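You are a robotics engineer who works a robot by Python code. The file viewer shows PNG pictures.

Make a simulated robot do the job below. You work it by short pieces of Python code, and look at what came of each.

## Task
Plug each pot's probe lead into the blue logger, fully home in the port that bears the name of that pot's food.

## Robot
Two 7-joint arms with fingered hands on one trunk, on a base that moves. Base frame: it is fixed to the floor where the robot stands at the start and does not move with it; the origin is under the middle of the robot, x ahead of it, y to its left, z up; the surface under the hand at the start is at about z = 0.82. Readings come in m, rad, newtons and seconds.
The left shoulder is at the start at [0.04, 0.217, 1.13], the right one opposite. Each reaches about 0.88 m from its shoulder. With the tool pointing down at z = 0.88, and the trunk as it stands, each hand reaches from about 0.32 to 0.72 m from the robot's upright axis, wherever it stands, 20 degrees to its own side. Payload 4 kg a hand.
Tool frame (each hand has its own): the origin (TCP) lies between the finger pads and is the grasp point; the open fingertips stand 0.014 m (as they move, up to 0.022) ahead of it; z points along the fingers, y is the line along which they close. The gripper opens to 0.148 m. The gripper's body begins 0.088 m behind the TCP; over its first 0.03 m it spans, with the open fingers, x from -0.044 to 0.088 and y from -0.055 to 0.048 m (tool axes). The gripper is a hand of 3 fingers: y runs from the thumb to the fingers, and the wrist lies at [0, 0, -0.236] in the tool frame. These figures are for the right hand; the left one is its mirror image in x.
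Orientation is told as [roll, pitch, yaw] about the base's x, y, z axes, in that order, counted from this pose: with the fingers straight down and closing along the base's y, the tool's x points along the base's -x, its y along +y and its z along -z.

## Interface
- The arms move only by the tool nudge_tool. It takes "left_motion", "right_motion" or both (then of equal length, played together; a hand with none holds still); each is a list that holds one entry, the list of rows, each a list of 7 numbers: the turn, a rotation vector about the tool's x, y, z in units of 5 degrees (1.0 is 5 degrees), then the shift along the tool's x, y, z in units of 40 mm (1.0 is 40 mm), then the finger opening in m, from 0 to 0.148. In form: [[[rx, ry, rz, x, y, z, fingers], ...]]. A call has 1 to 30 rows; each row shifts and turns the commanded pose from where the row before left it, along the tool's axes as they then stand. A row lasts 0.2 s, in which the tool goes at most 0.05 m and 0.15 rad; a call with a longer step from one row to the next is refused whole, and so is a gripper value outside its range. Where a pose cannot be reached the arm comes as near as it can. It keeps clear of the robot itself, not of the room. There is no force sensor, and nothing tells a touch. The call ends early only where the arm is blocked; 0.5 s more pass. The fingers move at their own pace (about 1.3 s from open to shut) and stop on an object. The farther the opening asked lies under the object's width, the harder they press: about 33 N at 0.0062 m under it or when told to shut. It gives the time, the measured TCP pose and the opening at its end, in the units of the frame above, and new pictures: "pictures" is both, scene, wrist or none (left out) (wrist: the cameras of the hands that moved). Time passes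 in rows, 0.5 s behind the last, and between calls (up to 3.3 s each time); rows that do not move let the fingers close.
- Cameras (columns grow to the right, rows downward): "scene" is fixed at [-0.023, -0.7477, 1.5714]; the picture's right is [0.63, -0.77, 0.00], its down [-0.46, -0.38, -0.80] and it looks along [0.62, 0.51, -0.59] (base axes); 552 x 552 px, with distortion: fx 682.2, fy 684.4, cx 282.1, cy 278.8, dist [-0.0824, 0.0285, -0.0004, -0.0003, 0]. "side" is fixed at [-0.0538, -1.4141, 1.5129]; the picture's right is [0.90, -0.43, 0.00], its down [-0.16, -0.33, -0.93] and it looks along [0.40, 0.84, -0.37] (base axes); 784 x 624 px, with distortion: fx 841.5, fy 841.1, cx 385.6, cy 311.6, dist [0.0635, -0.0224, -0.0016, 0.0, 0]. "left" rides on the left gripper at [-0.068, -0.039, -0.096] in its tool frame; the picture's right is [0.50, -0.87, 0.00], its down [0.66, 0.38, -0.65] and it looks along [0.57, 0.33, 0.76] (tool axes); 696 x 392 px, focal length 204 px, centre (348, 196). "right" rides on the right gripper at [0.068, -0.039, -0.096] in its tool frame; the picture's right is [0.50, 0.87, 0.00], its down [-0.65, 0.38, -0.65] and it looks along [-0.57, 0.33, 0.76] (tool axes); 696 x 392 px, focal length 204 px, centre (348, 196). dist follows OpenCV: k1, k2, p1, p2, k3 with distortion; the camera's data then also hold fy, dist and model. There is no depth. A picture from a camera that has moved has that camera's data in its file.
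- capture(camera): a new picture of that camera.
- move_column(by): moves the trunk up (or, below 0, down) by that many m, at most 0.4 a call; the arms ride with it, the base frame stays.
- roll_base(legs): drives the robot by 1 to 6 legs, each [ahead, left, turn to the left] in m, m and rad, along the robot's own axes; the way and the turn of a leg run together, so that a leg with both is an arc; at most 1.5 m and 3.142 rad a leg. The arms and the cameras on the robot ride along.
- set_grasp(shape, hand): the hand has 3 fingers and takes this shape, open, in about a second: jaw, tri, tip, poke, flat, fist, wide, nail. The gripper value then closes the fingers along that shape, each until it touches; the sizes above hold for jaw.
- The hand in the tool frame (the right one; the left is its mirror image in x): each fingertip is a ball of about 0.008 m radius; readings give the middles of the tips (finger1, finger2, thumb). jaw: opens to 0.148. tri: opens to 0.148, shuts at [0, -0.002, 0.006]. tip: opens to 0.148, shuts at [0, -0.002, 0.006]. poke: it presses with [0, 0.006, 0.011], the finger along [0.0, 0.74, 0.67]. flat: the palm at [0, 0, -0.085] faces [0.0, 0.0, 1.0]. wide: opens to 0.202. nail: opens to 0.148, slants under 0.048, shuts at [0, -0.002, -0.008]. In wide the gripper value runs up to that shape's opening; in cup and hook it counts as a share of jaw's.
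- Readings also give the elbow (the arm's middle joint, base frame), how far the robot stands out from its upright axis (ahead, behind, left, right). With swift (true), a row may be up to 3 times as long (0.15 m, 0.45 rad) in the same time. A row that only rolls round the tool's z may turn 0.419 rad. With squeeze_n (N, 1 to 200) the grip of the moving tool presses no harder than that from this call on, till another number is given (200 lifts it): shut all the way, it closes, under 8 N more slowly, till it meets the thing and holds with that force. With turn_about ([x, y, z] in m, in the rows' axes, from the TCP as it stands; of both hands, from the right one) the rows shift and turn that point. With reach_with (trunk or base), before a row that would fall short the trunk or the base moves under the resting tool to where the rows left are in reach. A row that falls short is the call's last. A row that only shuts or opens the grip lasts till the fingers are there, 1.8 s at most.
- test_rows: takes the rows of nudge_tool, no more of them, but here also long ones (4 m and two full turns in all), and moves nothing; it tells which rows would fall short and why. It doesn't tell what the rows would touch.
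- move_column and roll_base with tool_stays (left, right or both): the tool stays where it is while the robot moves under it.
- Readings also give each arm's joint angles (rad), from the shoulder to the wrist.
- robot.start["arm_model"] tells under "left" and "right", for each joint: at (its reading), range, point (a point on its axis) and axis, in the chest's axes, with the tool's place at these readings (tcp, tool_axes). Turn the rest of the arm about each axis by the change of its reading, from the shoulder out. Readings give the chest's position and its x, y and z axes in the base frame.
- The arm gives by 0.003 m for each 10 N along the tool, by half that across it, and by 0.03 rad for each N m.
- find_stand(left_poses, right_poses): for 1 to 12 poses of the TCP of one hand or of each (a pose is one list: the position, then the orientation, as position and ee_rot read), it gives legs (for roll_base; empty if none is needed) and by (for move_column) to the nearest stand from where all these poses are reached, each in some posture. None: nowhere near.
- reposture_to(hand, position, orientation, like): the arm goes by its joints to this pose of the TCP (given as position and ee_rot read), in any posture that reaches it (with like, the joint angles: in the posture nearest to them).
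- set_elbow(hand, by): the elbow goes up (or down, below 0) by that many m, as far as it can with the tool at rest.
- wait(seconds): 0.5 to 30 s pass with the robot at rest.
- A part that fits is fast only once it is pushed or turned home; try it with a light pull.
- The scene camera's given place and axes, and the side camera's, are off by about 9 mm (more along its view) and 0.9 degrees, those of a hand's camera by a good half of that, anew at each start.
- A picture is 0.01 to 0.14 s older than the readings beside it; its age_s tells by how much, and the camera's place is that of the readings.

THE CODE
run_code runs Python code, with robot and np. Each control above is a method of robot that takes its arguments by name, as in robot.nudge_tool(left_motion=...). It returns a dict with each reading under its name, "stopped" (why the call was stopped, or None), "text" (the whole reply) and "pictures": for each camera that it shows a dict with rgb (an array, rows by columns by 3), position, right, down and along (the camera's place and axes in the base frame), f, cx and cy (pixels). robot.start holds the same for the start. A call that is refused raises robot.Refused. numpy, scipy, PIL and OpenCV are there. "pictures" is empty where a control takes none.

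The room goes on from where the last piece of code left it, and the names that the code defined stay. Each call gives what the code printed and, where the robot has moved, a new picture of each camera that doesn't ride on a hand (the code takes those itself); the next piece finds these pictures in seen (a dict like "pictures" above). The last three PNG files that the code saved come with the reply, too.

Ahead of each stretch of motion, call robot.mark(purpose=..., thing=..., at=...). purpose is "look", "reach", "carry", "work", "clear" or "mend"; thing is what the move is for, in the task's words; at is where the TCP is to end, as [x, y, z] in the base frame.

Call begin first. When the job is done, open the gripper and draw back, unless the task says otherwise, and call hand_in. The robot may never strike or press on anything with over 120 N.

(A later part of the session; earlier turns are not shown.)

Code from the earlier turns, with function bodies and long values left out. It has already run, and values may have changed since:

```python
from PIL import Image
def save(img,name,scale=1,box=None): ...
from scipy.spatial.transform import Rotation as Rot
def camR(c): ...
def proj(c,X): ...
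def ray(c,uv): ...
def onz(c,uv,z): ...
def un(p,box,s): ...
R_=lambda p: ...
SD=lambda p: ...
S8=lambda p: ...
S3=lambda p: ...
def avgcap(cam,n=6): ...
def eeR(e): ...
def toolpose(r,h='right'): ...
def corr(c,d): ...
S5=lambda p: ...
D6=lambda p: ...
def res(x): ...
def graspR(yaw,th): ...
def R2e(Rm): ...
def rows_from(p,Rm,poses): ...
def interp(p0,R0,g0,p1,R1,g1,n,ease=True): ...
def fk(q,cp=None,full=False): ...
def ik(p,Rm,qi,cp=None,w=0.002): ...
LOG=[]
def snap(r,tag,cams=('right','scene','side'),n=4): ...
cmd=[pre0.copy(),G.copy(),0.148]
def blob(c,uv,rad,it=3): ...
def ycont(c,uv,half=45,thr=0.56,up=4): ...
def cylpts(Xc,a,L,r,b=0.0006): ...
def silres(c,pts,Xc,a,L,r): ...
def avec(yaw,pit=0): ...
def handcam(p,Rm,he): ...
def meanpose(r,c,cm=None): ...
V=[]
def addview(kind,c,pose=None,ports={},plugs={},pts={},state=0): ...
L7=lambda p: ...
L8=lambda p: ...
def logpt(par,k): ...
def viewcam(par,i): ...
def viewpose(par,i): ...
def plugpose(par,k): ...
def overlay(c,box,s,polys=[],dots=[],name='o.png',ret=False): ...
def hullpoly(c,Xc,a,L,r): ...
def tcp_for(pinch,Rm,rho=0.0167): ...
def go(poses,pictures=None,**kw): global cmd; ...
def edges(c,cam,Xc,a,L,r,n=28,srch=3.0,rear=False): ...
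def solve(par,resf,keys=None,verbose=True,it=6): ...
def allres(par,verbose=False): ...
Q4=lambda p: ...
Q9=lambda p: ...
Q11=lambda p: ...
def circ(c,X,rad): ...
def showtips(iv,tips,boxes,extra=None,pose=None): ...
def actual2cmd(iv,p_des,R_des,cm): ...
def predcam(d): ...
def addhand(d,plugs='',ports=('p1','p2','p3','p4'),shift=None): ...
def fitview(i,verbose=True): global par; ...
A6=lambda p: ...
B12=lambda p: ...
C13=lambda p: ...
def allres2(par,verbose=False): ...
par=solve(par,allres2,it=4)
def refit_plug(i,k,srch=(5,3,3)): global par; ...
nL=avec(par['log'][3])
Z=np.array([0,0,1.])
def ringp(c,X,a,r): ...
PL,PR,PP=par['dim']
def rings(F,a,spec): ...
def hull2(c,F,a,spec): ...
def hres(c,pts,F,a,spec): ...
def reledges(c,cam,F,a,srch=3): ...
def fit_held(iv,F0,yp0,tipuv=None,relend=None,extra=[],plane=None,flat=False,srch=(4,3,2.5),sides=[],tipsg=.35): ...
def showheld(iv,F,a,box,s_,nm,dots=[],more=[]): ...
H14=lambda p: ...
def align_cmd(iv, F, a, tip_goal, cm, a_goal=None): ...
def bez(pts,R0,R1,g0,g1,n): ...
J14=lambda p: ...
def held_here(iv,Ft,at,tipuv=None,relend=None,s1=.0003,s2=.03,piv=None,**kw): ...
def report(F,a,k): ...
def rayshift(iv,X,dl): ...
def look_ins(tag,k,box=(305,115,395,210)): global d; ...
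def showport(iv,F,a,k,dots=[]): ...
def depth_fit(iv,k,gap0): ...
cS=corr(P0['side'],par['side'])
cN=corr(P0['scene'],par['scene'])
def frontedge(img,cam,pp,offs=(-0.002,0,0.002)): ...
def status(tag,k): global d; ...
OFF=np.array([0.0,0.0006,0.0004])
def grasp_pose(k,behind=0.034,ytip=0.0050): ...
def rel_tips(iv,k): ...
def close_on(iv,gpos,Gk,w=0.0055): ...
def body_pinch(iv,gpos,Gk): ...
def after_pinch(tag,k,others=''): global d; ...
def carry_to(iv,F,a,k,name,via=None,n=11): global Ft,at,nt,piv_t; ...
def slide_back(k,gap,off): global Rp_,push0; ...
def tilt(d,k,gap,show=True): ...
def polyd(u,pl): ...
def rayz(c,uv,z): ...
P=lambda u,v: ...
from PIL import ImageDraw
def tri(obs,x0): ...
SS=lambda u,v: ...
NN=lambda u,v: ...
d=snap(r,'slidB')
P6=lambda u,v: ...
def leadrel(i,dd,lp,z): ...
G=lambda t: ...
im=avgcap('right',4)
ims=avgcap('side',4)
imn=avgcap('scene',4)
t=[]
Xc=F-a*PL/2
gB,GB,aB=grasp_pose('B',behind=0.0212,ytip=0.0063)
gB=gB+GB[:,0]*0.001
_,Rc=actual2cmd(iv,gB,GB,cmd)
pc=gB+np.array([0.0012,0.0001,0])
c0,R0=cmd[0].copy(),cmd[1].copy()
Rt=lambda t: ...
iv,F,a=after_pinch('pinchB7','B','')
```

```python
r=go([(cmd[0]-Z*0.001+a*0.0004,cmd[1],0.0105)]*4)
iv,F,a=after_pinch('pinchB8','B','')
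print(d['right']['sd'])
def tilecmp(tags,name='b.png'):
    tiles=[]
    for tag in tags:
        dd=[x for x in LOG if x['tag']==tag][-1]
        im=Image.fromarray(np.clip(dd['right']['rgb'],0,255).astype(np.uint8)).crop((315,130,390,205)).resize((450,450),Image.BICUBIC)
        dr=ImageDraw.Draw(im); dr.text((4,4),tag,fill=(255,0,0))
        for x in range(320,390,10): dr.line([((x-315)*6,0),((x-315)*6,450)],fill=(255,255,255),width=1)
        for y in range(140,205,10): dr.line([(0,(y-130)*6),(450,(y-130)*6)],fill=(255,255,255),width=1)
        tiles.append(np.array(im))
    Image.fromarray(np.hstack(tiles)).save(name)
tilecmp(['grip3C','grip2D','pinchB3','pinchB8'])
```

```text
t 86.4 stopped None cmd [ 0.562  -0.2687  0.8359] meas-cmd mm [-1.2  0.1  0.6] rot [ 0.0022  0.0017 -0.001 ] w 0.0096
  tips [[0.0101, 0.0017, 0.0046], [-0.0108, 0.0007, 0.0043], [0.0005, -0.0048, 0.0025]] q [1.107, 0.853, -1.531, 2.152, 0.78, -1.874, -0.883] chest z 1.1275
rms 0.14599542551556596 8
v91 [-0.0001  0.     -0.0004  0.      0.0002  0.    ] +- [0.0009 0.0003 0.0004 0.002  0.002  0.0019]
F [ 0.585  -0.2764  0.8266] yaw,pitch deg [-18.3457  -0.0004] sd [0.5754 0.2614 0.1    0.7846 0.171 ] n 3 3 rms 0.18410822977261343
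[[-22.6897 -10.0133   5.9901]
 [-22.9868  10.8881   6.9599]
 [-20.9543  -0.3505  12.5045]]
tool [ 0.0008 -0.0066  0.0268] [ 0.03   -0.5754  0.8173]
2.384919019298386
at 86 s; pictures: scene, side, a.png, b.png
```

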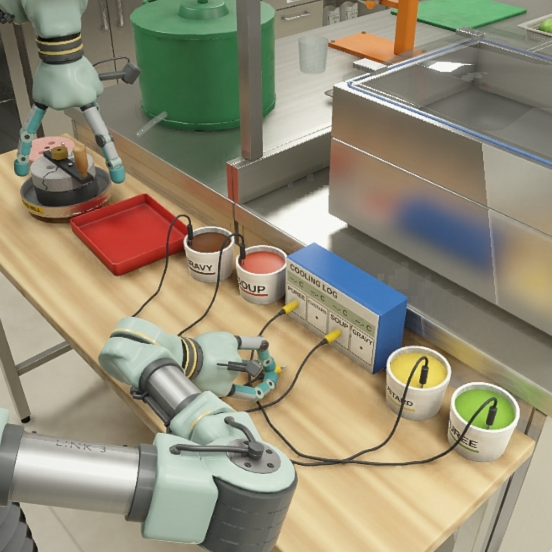

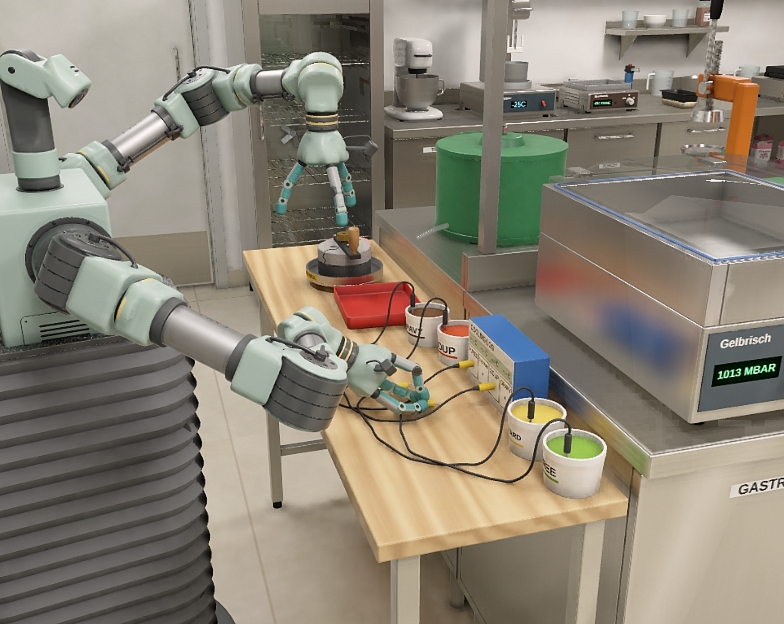

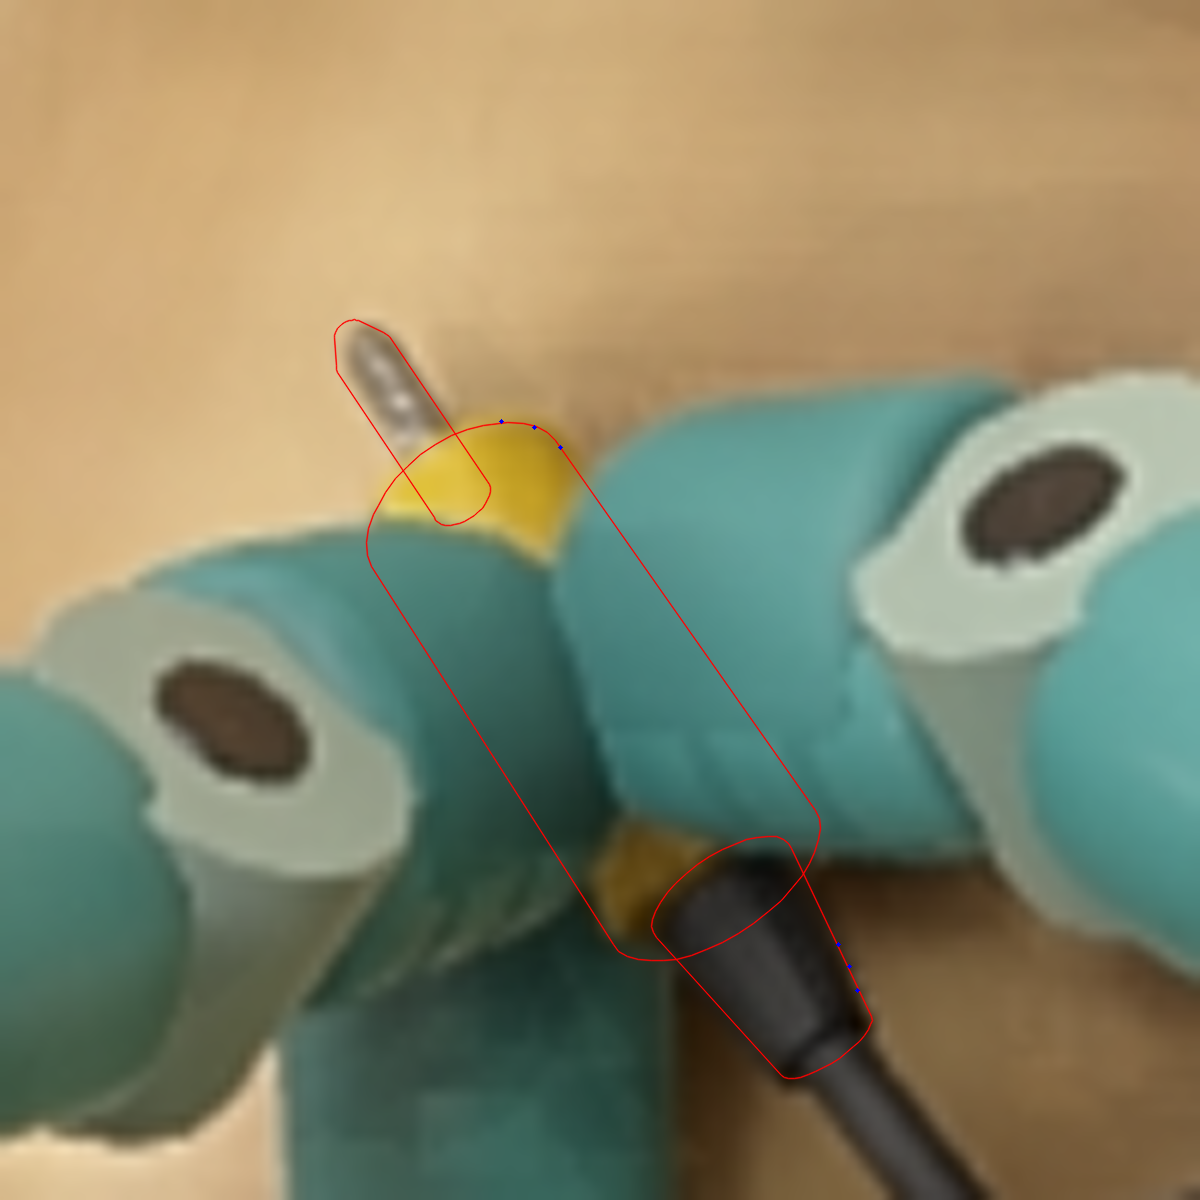

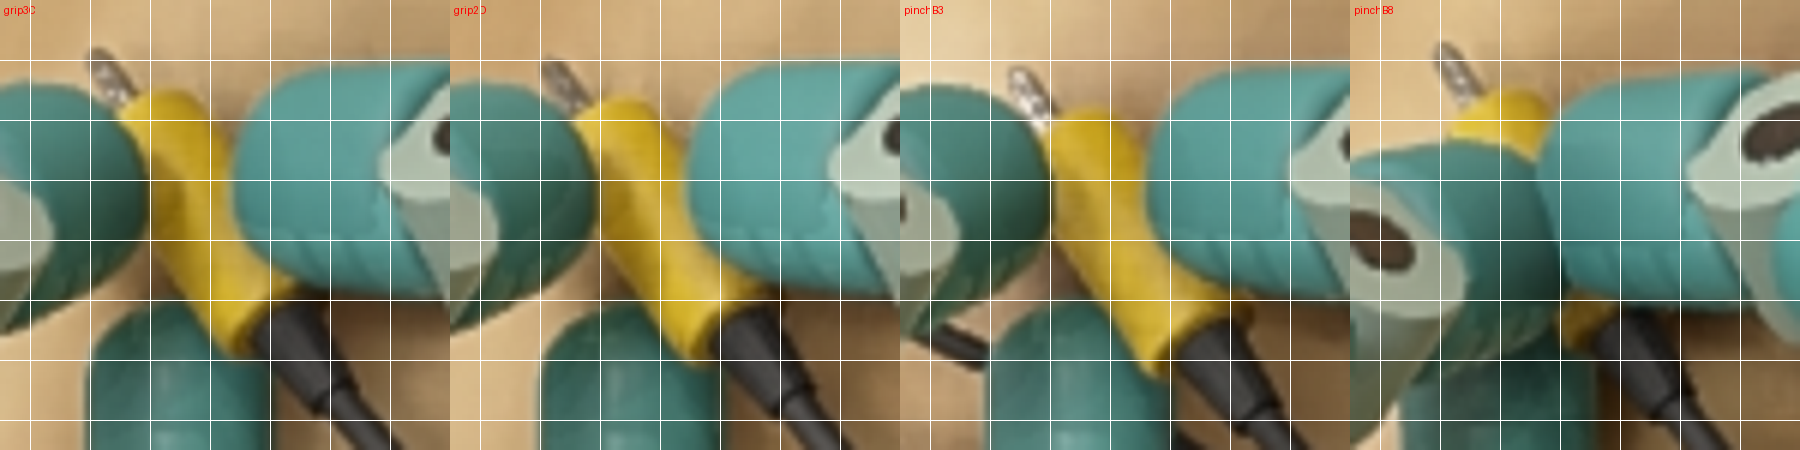

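```python
c0,R0=cmd[0].copy(),cmd[1].copy()
robot.mark(purpose='mend',thing='gravy probe lead plug',at=(c0+OFF).tolist())
c1=c0+a*0.001
r=go([(c0+Z*0.002,R0,0.018),(c1+Z*0.0025,R0,0.018),(c1+Z*0.002,R0,0.018),(c1+Z*0.0006,R0,0.0105)]+[(c1,R0,0.0105)]*5,squeeze_n=3)
iv,F,a=after_pinch('pinchB9','B','')
print(d['right']['sd']); tilecmp(['grip3C','grip2D','pinchB7','pinchB9'])
```

```text
t 88.8 stopped None cmd [ 0.563  -0.269   0.8359] meas-cmd mm [-1.1  1.8  1.8] rot [ 0.0041  0.0011 -0.001 ] w 0.0106
  tips [[0.0128, 0.0067, 0.006], [-0.0128, 0.005, 0.006], [0.0001, -0.0124, 0.0067]] q [1.108, 0.853, -1.529, 2.149, 0.78, -1.868, -0.888] chest z 1.1285
rms 0.023221132646107014 8
v92 [-0.     -0.     -0.0001  0.      0.     -0.    ] +- [0.0009 0.0003 0.0004 0.002  0.002  0.0019]
F [ 0.5853 -0.2771  0.8266] yaw,pitch deg [-19.845   -0.0008] sd [0.4439 0.1761 0.0998 0.5531 0.171 ] n 8 5 rms 0.22001544248788577
[[-23.5399 -12.3877   1.7387]
 [-24.0271  13.2261   3.1342]
 [-12.7032   0.9509  16.9452]]
tool [ 0.0018 -0.0058  0.0268] [ 0.0573 -0.5755  0.8158]
4.457572762773011
at 89 s; pictures: scene, side, a.png, b.png
```

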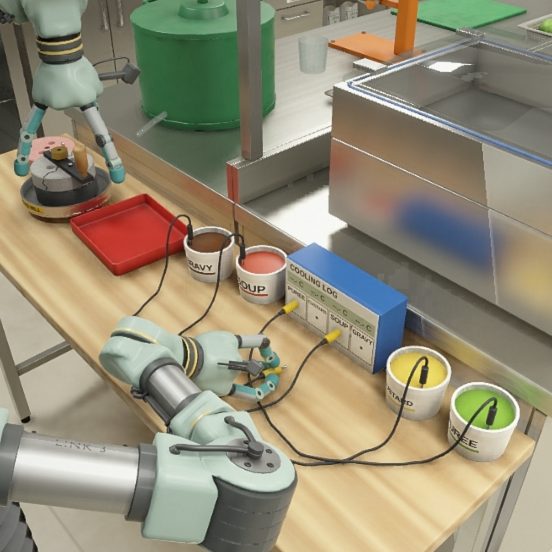

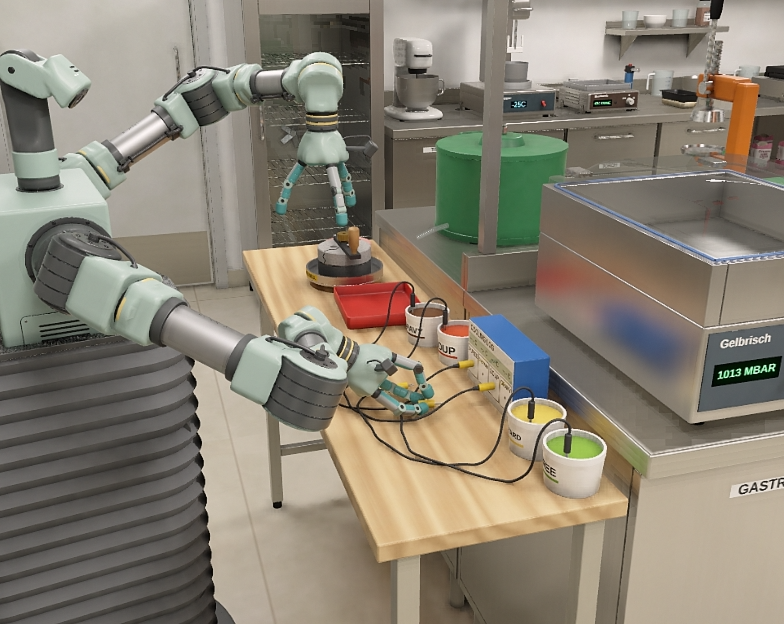

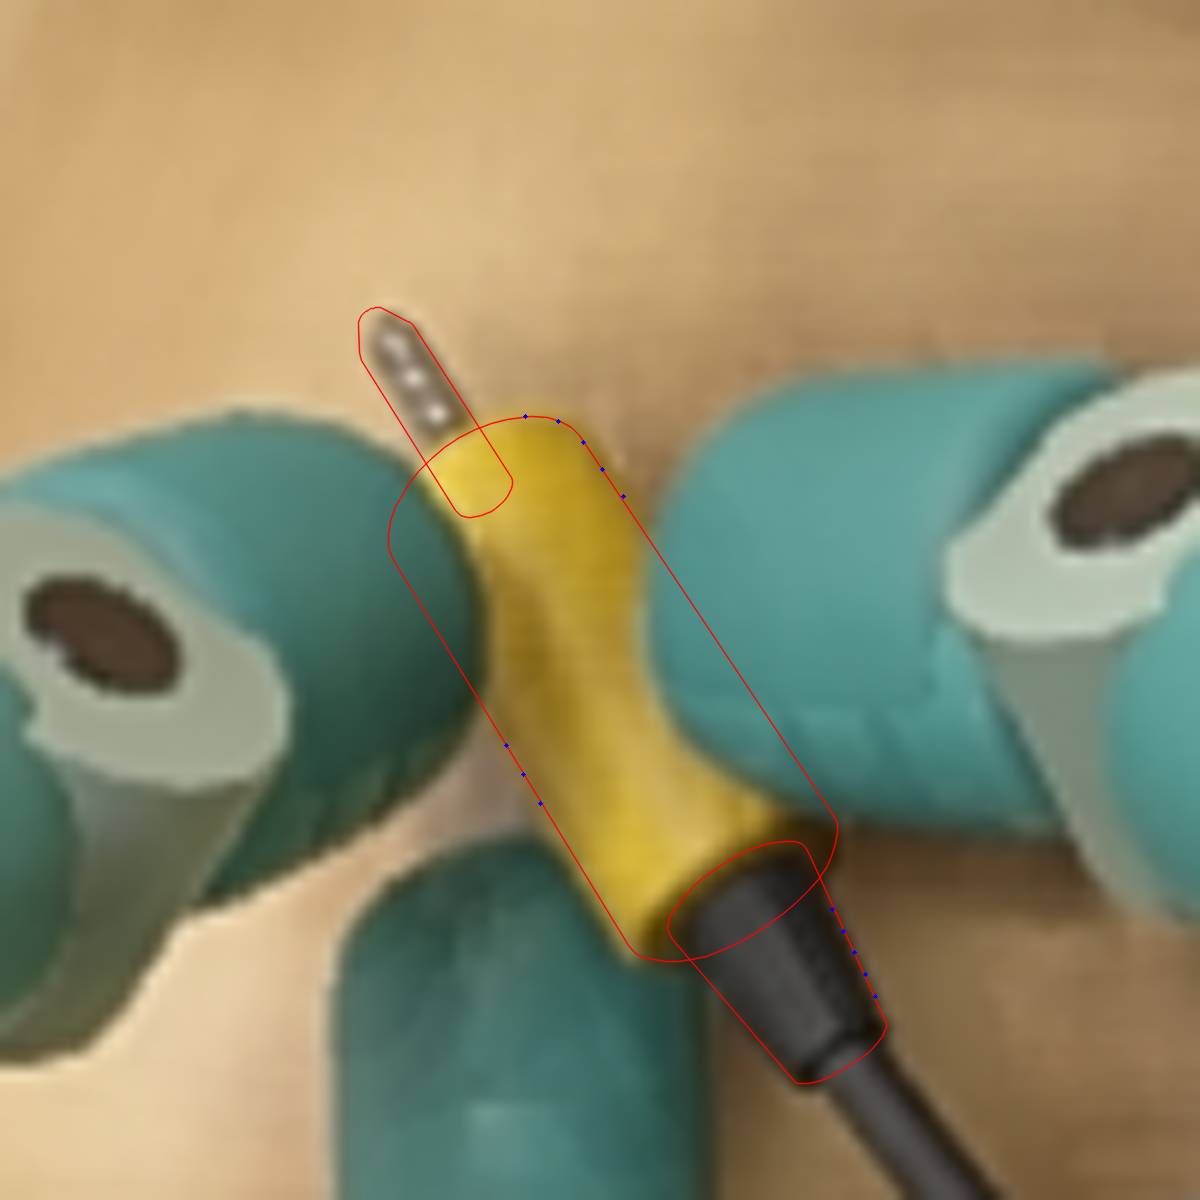

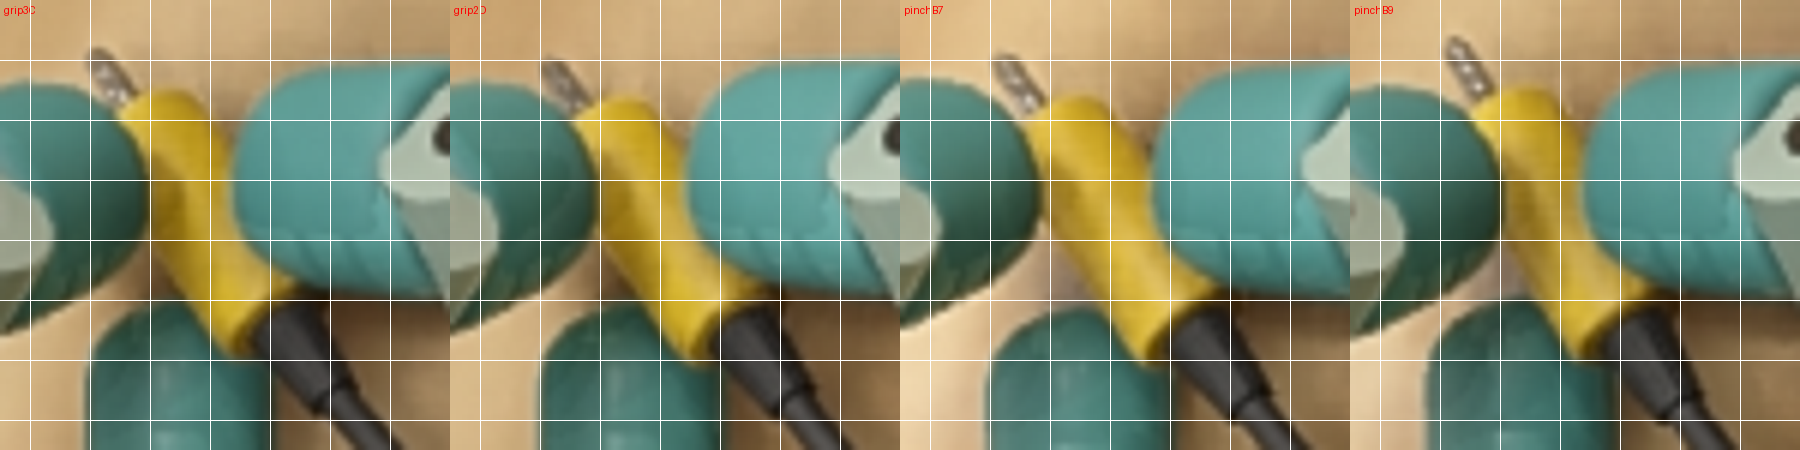

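```python
p,Rm=viewpose(par,iv); F0=F-a*0.0004
Ft=Rm.T@(F0-p); at=Rm.T@a; piv_t=Rm.T@(F0-a*0.0235-p); nt=Rm.T@np.cross(Z,a)
pp=logpt(par,'p4')
robot.mark(purpose='carry',thing='gravy probe lead plug',at=(pp-nL*0.044+Z*0.012).tolist())
c0=cmd[0].copy(); g=cmd[2]; R0=cmd[1].copy()
r=go([(c0+Z*0.003,R0,g),(c0+Z*0.007+a*0.002,R0,g),(c0+Z*0.012+a*0.007,R0,g),(c0+Z*0.017+a*0.013,R0,g)])
d=snap(r,'liftB2'); d['cmd']=(cmd[0].copy(),cmd[1].copy()); iv=addhand(d,'')
save(d['side'],'b.png',8,(340,330,500,450)); save(d['right'],'a.png',6,(270,90,440,260))
try:
    F,a,e1,e2=held_here(iv,Ft,at,s2=.03,srch=(7,4,3)); showheld(iv,F,a,(300,110,400,210),12,'a.png',[e1,e2])
except Exception as e: print(e)
```

```text
t 90.3 stopped None cmd [ 0.5752 -0.2734  0.8529] meas-cmd mm [-0.5 -0.5  0.2] rot [ 0.0022  0.0017 -0.001 ] w 0.0107
  tips [[0.012, 0.007, 0.0062], [-0.012, 0.0093, 0.0071], [0.0001, -0.0124, 0.0067]] q [1.147, 0.86, -1.511, 2.131, 0.819, -1.843, -0.93] chest z 1.1287
rms 0.14730893925103142 8
v93 [-0.0001 -0.0001 -0.0004 -0.      0.0002 -0.    ] +- [0.0009 0.0003 0.0004 0.002  0.002  0.002 ]
F [ 0.596  -0.2822  0.843 ] yaw,pitch deg [-20.1374   9.3626] sd [0.8087 0.4019 1.0127 1.4752 2.5574] n 9 6 rms 0.43668019917297735
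at 91 s; pictures: scene, side, b.png, a.png
```

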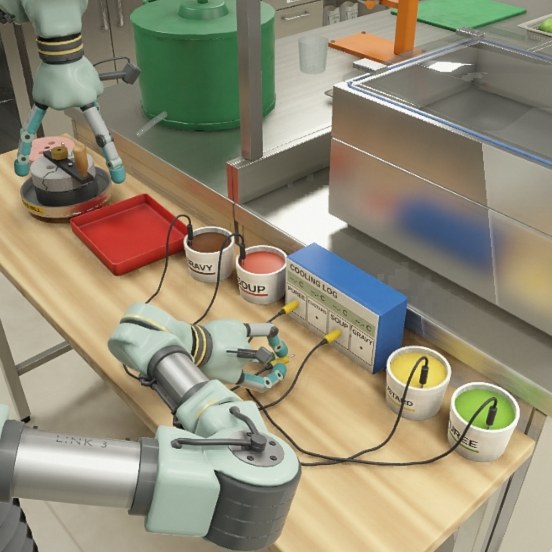

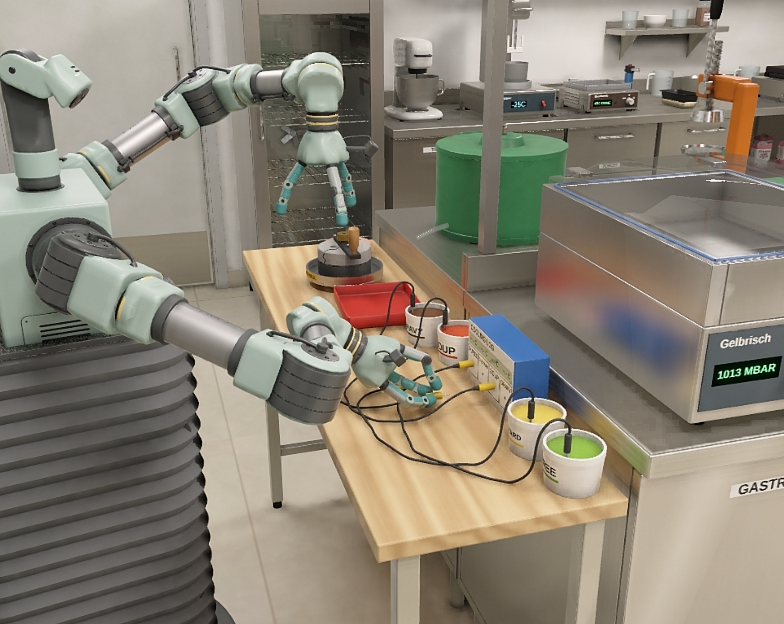

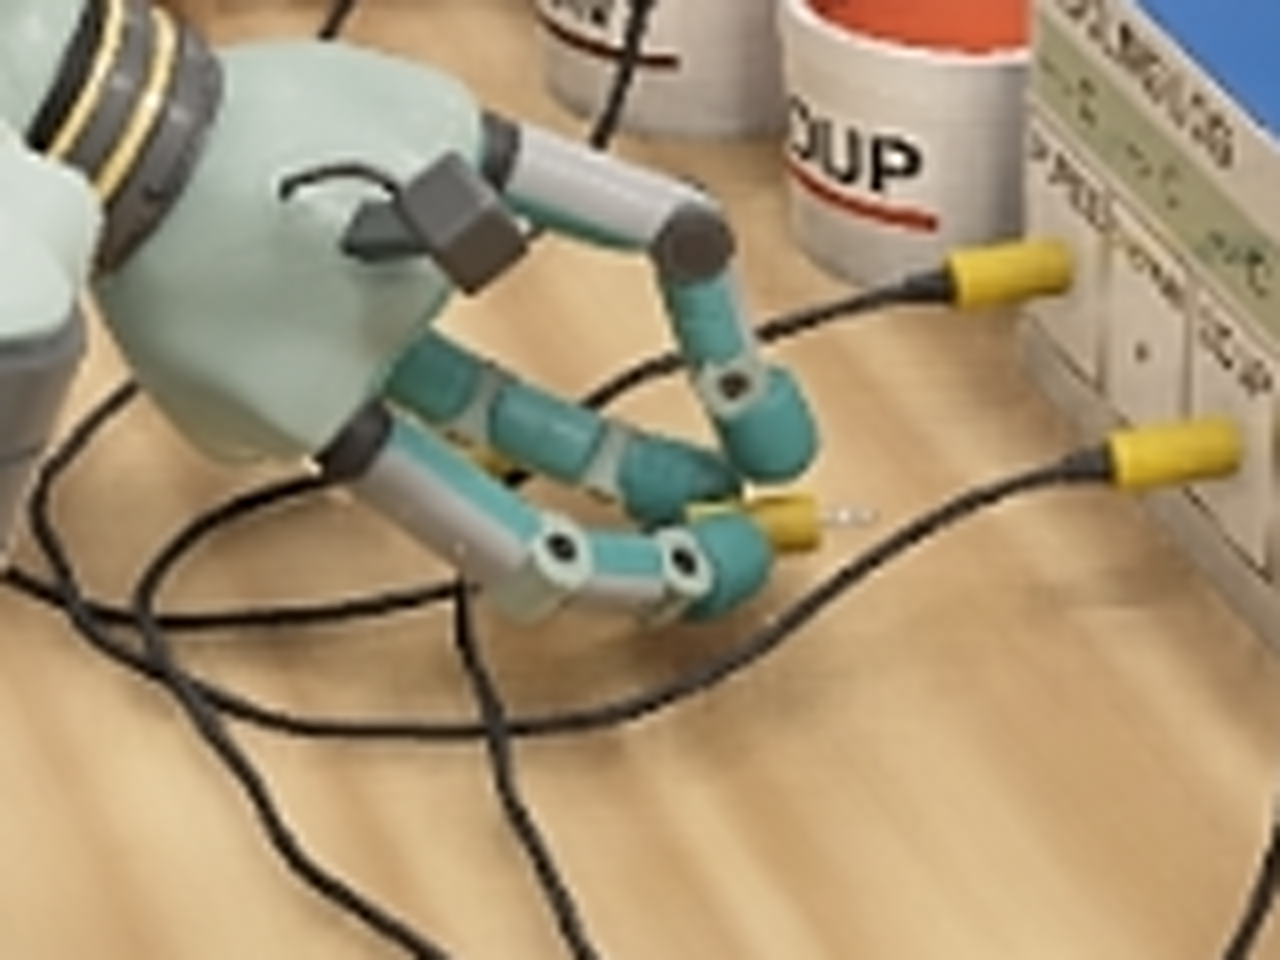

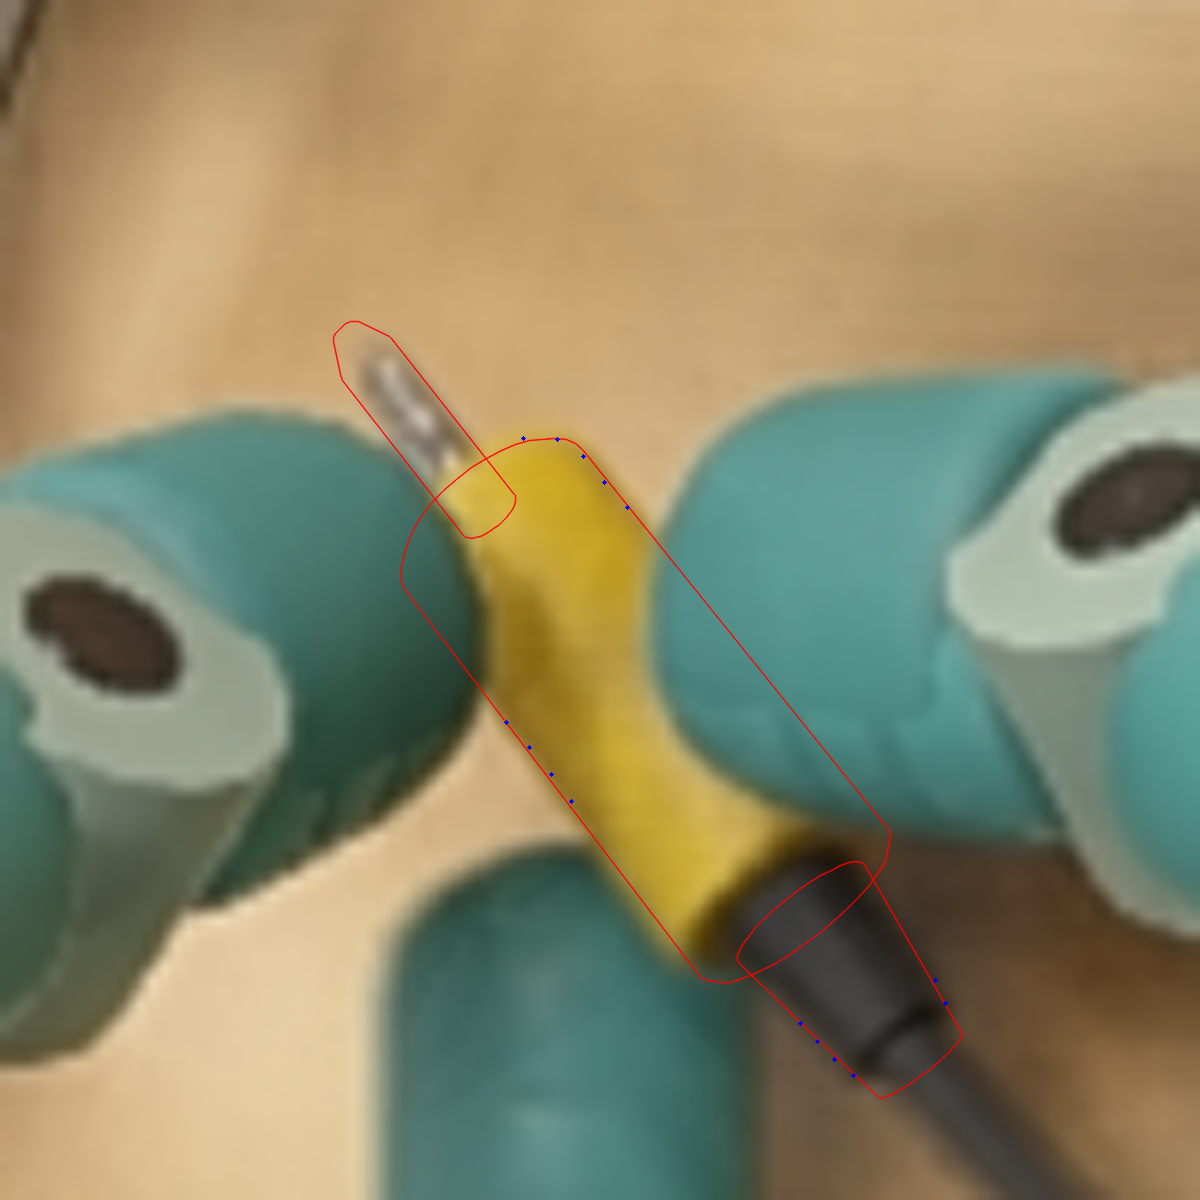

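```python
d=snap(r,'liftB3'); d['cmd']=(cmd[0].copy(),cmd[1].copy()); iv=addhand(d,''); print(d['right']['sd'])
save(d['right'],'a.png',12,(300,110,400,210))
p,Rm=viewpose(par,iv); Fp=p+Rm@Ft; ap=Rm@at; t=[]
for kind,cc in(('side',cS),('scene',cN)):
    u=proj(cc,Fp).astype(int); print(u); t.append(overlay(d[kind],(u[0]-24,u[1]-16,u[0]+14,u[1]+18),18,[(hullpoly(cc,Fp-ap*PL/2,ap,PL,PR),(255,0,0)),(hullpoly(cc,Fp+ap*.007,ap,.014,.00175),(0,255,0))],ret=True))
Image.fromarray(np.hstack(t)).save('b.png')
tilecmp(['liftC','preinsD','liftB2','liftB3'],'c.png')
print(PP)
```

```text
rms 0.1300275101848665 8
v94 [-0.0001 -0.0001 -0.0003  0.      0.0001 -0.0001] +- [0.0009 0.0003 0.0004 0.002  0.002  0.002 ]
3.8837033842968047
[441 394]
[286 357]
0.0136
at 91 s; pictures: a.png, b.png, c.png
```

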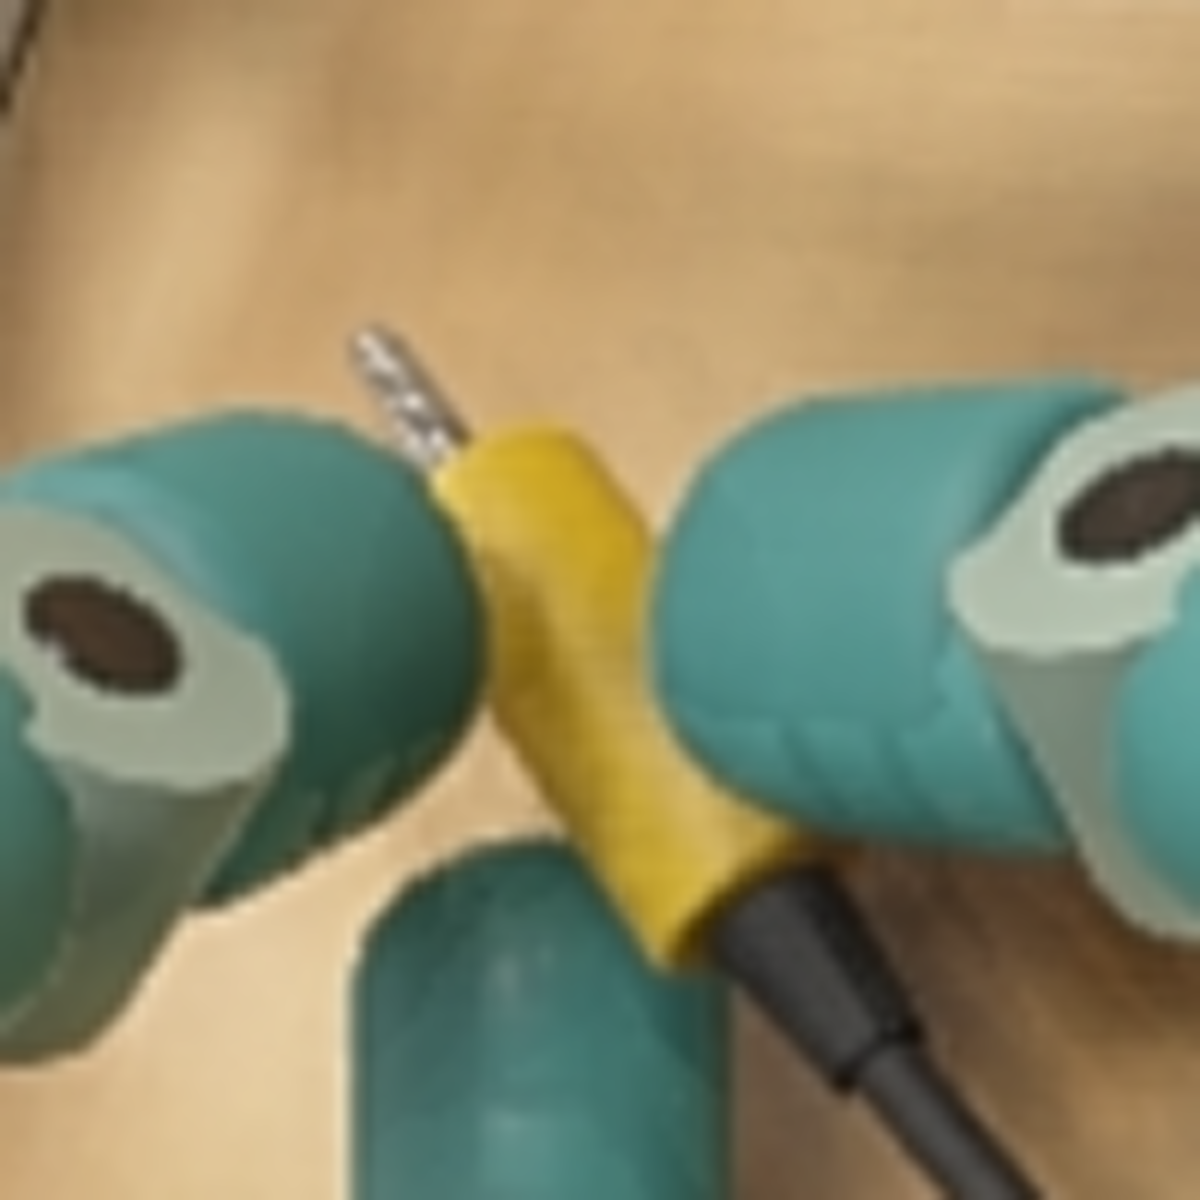

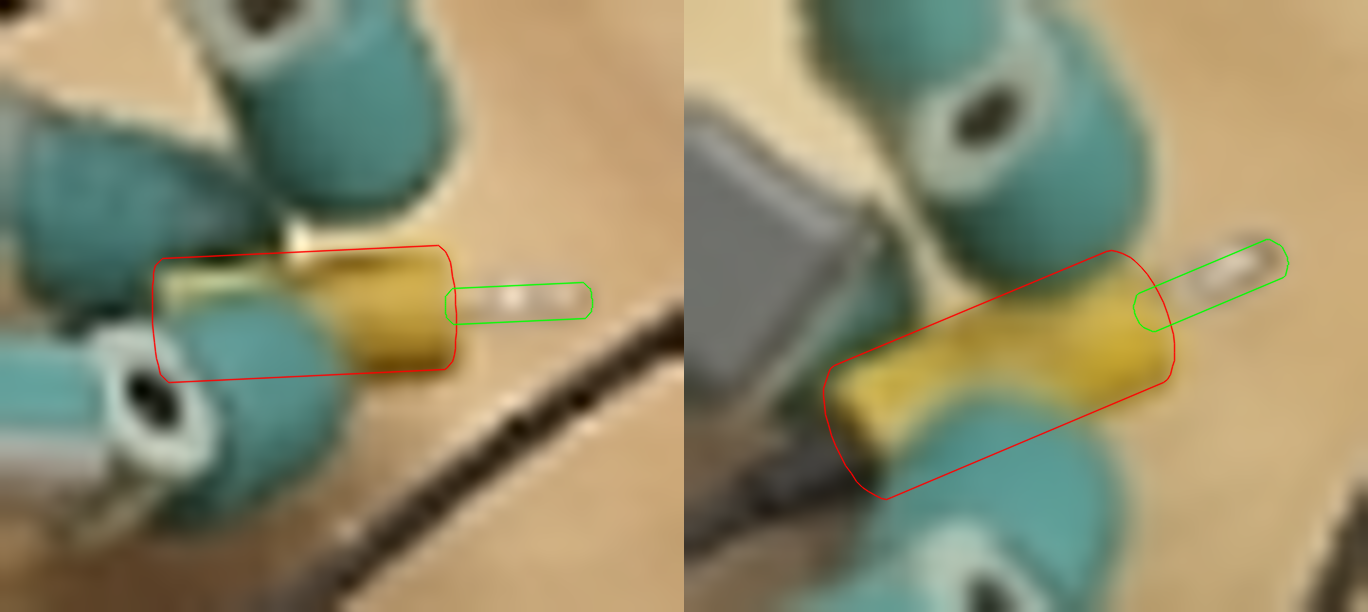

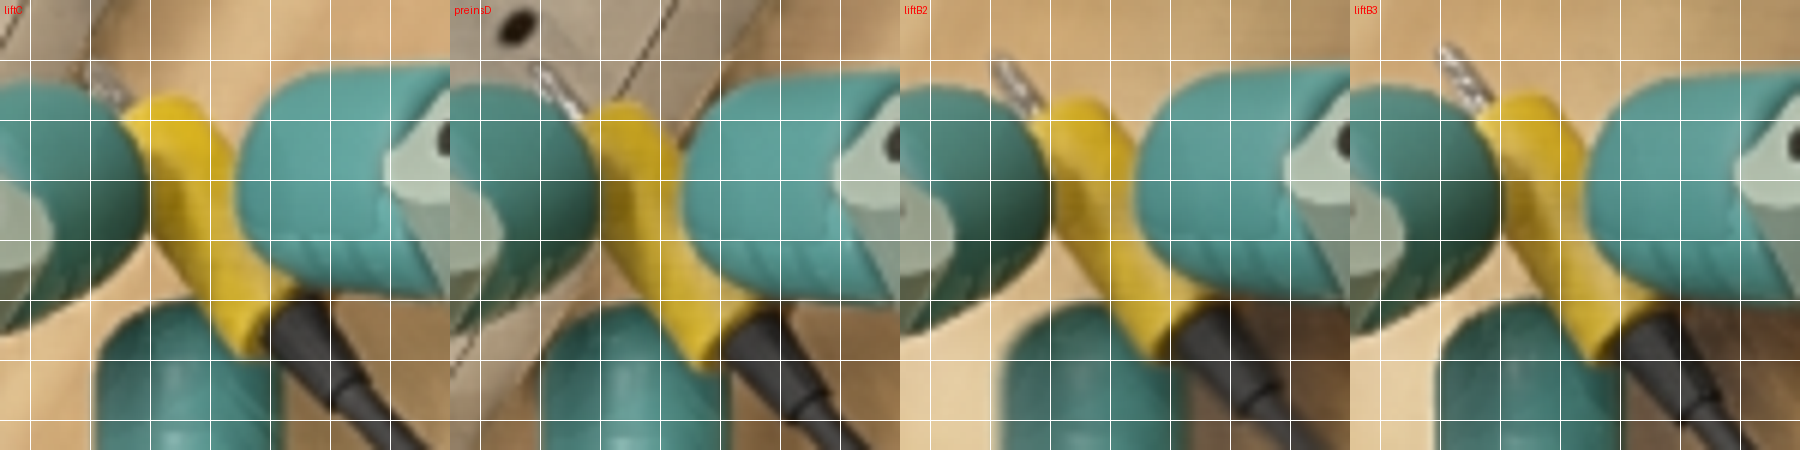

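```python
Q=lambda u,v:np.array([300+u/12-.5,110+v/12-.5])
F,a,e1,e2=held_here(iv,Ft,at,tipuv=Q(362,330),relend=Q(878,1052),s2=.02); showheld(iv,F,a,(300,110,400,210),12,'a.png',[e1,e2])
p,Rm=viewpose(par,iv); print('tool',Rm.T@(F-p),Rm.T@a,'before',Ft,at)
pc,Rc=align_cmd(iv,F,a,logpt(par,'p4')-nL*0.007+Z*0.0005,cmd,a_goal=avec(par['log'][3],-0.015)); print(pc)
c1=cmd[0].copy()
ps=bez([c1,c1+Z*0.05+a*0.015,np.array([0.600,-0.345,0.905]),pc-nL*0.018+Z*0.006,pc],cmd[1],Rc,cmd[2],cmd[2],11)
Ftn=Rm.T@(F-p); atn=Rm.T@a
for q,R_,g in ps: print(q, 'pin',q+R_@(Ftn+atn*.014), 'tipR',q+R_@np.array([.012,.007,.006]))
```

```text
F [ 0.5973 -0.2823  0.8423] yaw,pitch deg [-19.4411   3.9267] sd [0.3239 0.1625 0.3582 0.4409 0.6416] n 10 9 rms 0.3614747900338598
tool [ 0.0016 -0.0057  0.0263] [ 0.0505 -0.6306  0.7744] before [ 0.0018 -0.0056  0.0265] [ 0.0573 -0.5755  0.8158]
[ 0.6285 -0.3587  0.8725]
[ 0.578  -0.2753  0.8624] pin [ 0.6145 -0.2882  0.8528] tipR [ 0.5755 -0.2871  0.8533]
[ 0.582  -0.2808  0.8739] pin [ 0.6186 -0.2932  0.864 ] tipR [ 0.5796 -0.2926  0.8648]
[ 0.5867 -0.2909  0.8842] pin [ 0.6235 -0.3027  0.874 ] tipR [ 0.5844 -0.3028  0.875 ]
[ 0.5919 -0.3048  0.891 ] pin [ 0.6288 -0.3158  0.8804] tipR [ 0.5898 -0.3166  0.8818]
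[ 0.5974 -0.3201  0.8933] pin [ 0.6344 -0.3303  0.8824] tipR [ 0.5954 -0.332   0.8841]
[ 0.6031 -0.3342  0.8915] pin [ 0.6402 -0.3436  0.8802] tipR [ 0.6013 -0.3461  0.8823]
[ 0.6089 -0.3451  0.887 ] pin [ 0.6461 -0.3538  0.8754] tipR [ 0.6072 -0.357   0.8779]
[ 0.6147 -0.3522  0.8817] pin [ 0.6519 -0.3602  0.8697] tipR [ 0.6132 -0.3642  0.8725]
[ 0.6202 -0.3561  0.8771] pin [ 0.6575 -0.3634  0.8648] tipR [ 0.6188 -0.3681  0.8679]
[ 0.625  -0.3579  0.874 ] pin [ 0.6623 -0.3647  0.8615] tipR [ 0.6237 -0.3699  0.8648]
[ 0.6285 -0.3587  0.8725] pin [ 0.6658 -0.3651  0.8598] tipR [ 0.6273 -0.3706  0.8633]
at 91 s; pictures: a.png
```

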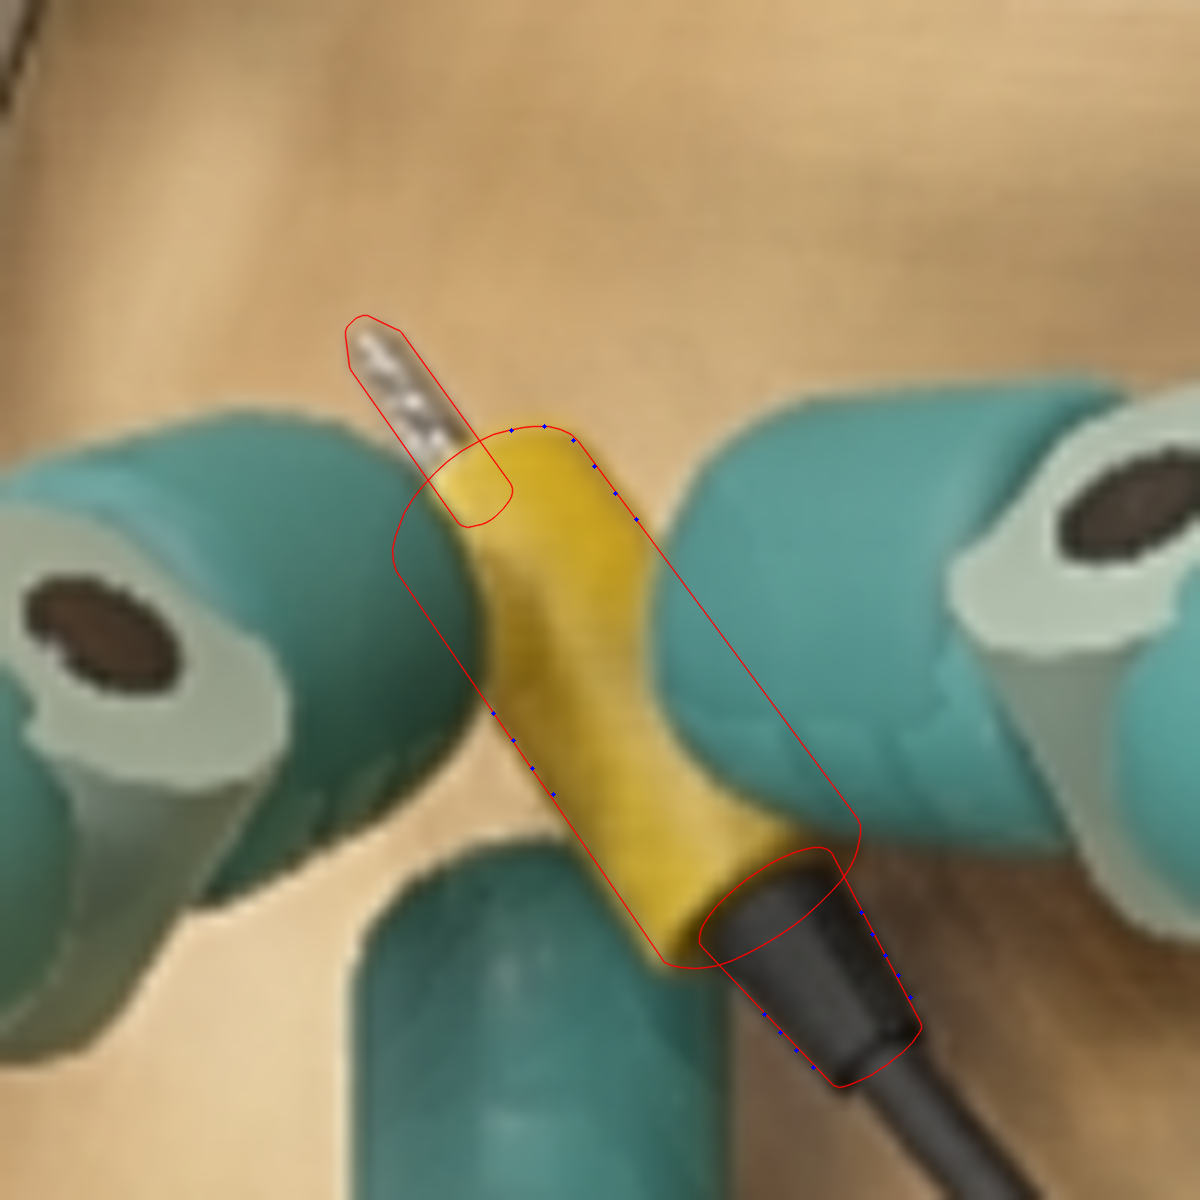

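```python
Ft,at=Ftn,atn; piv_t=Rm.T@(F-a*0.0235-p); nt=Rm.T@np.cross(Z,a); nt/=np.linalg.norm(nt)
robot.mark(purpose='carry',thing='gravy probe lead plug',at=(pc+OFF).tolist())
r=go(ps)
d=snap(r,'preinsB'); d['cmd']=(cmd[0].copy(),cmd[1].copy()); iv=addhand(d,'',ports=('p2','p4')); print(V[iv]['pts'])
save(d['right'],'a.png',4,(230,60,470,290))
try:
    F,a,e1,e2=held_here(iv,Ft,at,s2=.02,srch=(6,4,3)); report(F,a,'p4'); showport(iv,F,a,'p4',[e1,e2])
except Exception as e: print(e)
```

```text
t 94.1 stopped None cmd [ 0.6285 -0.3587  0.8725] meas-cmd mm [-1.7 -0.2 -0.9] rot [-0.0005 -0.0054  0.0001] w 0.0113
  tips [[0.0106, 0.0075, 0.0058], [-0.0121, 0.0071, 0.0052], [0.0001, -0.0124, 0.0067]] q [1.253, 1.056, -1.48, 1.883, 0.86, -1.189, -1.574] chest z 1.1287
rms 0.22144718014496803 10
v95 [ 0.0006  0.0001 -0.0001 -0.0005  0.0001  0.0001] +- [0.0003 0.0002 0.0003 0.0017 0.002  0.0016]
{'p2': array([278.8356, 210.0538]), 'p4': array([326.6467, 129.4675])}
F [ 0.6512 -0.3618  0.8605] yaw,pitch deg [-8.5214  6.6339] sd [0.5587 0.4419 0.8961 1.2029 2.177 ] n 9 10 rms 0.40153434238705876
tip-port (in,left,up) mm [-6.8935  1.6739  2.8525] axis dev deg (left,up) [0.7801 6.6191]
at 96 s; pictures: scene, side, a.png, c.png, b.png
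```

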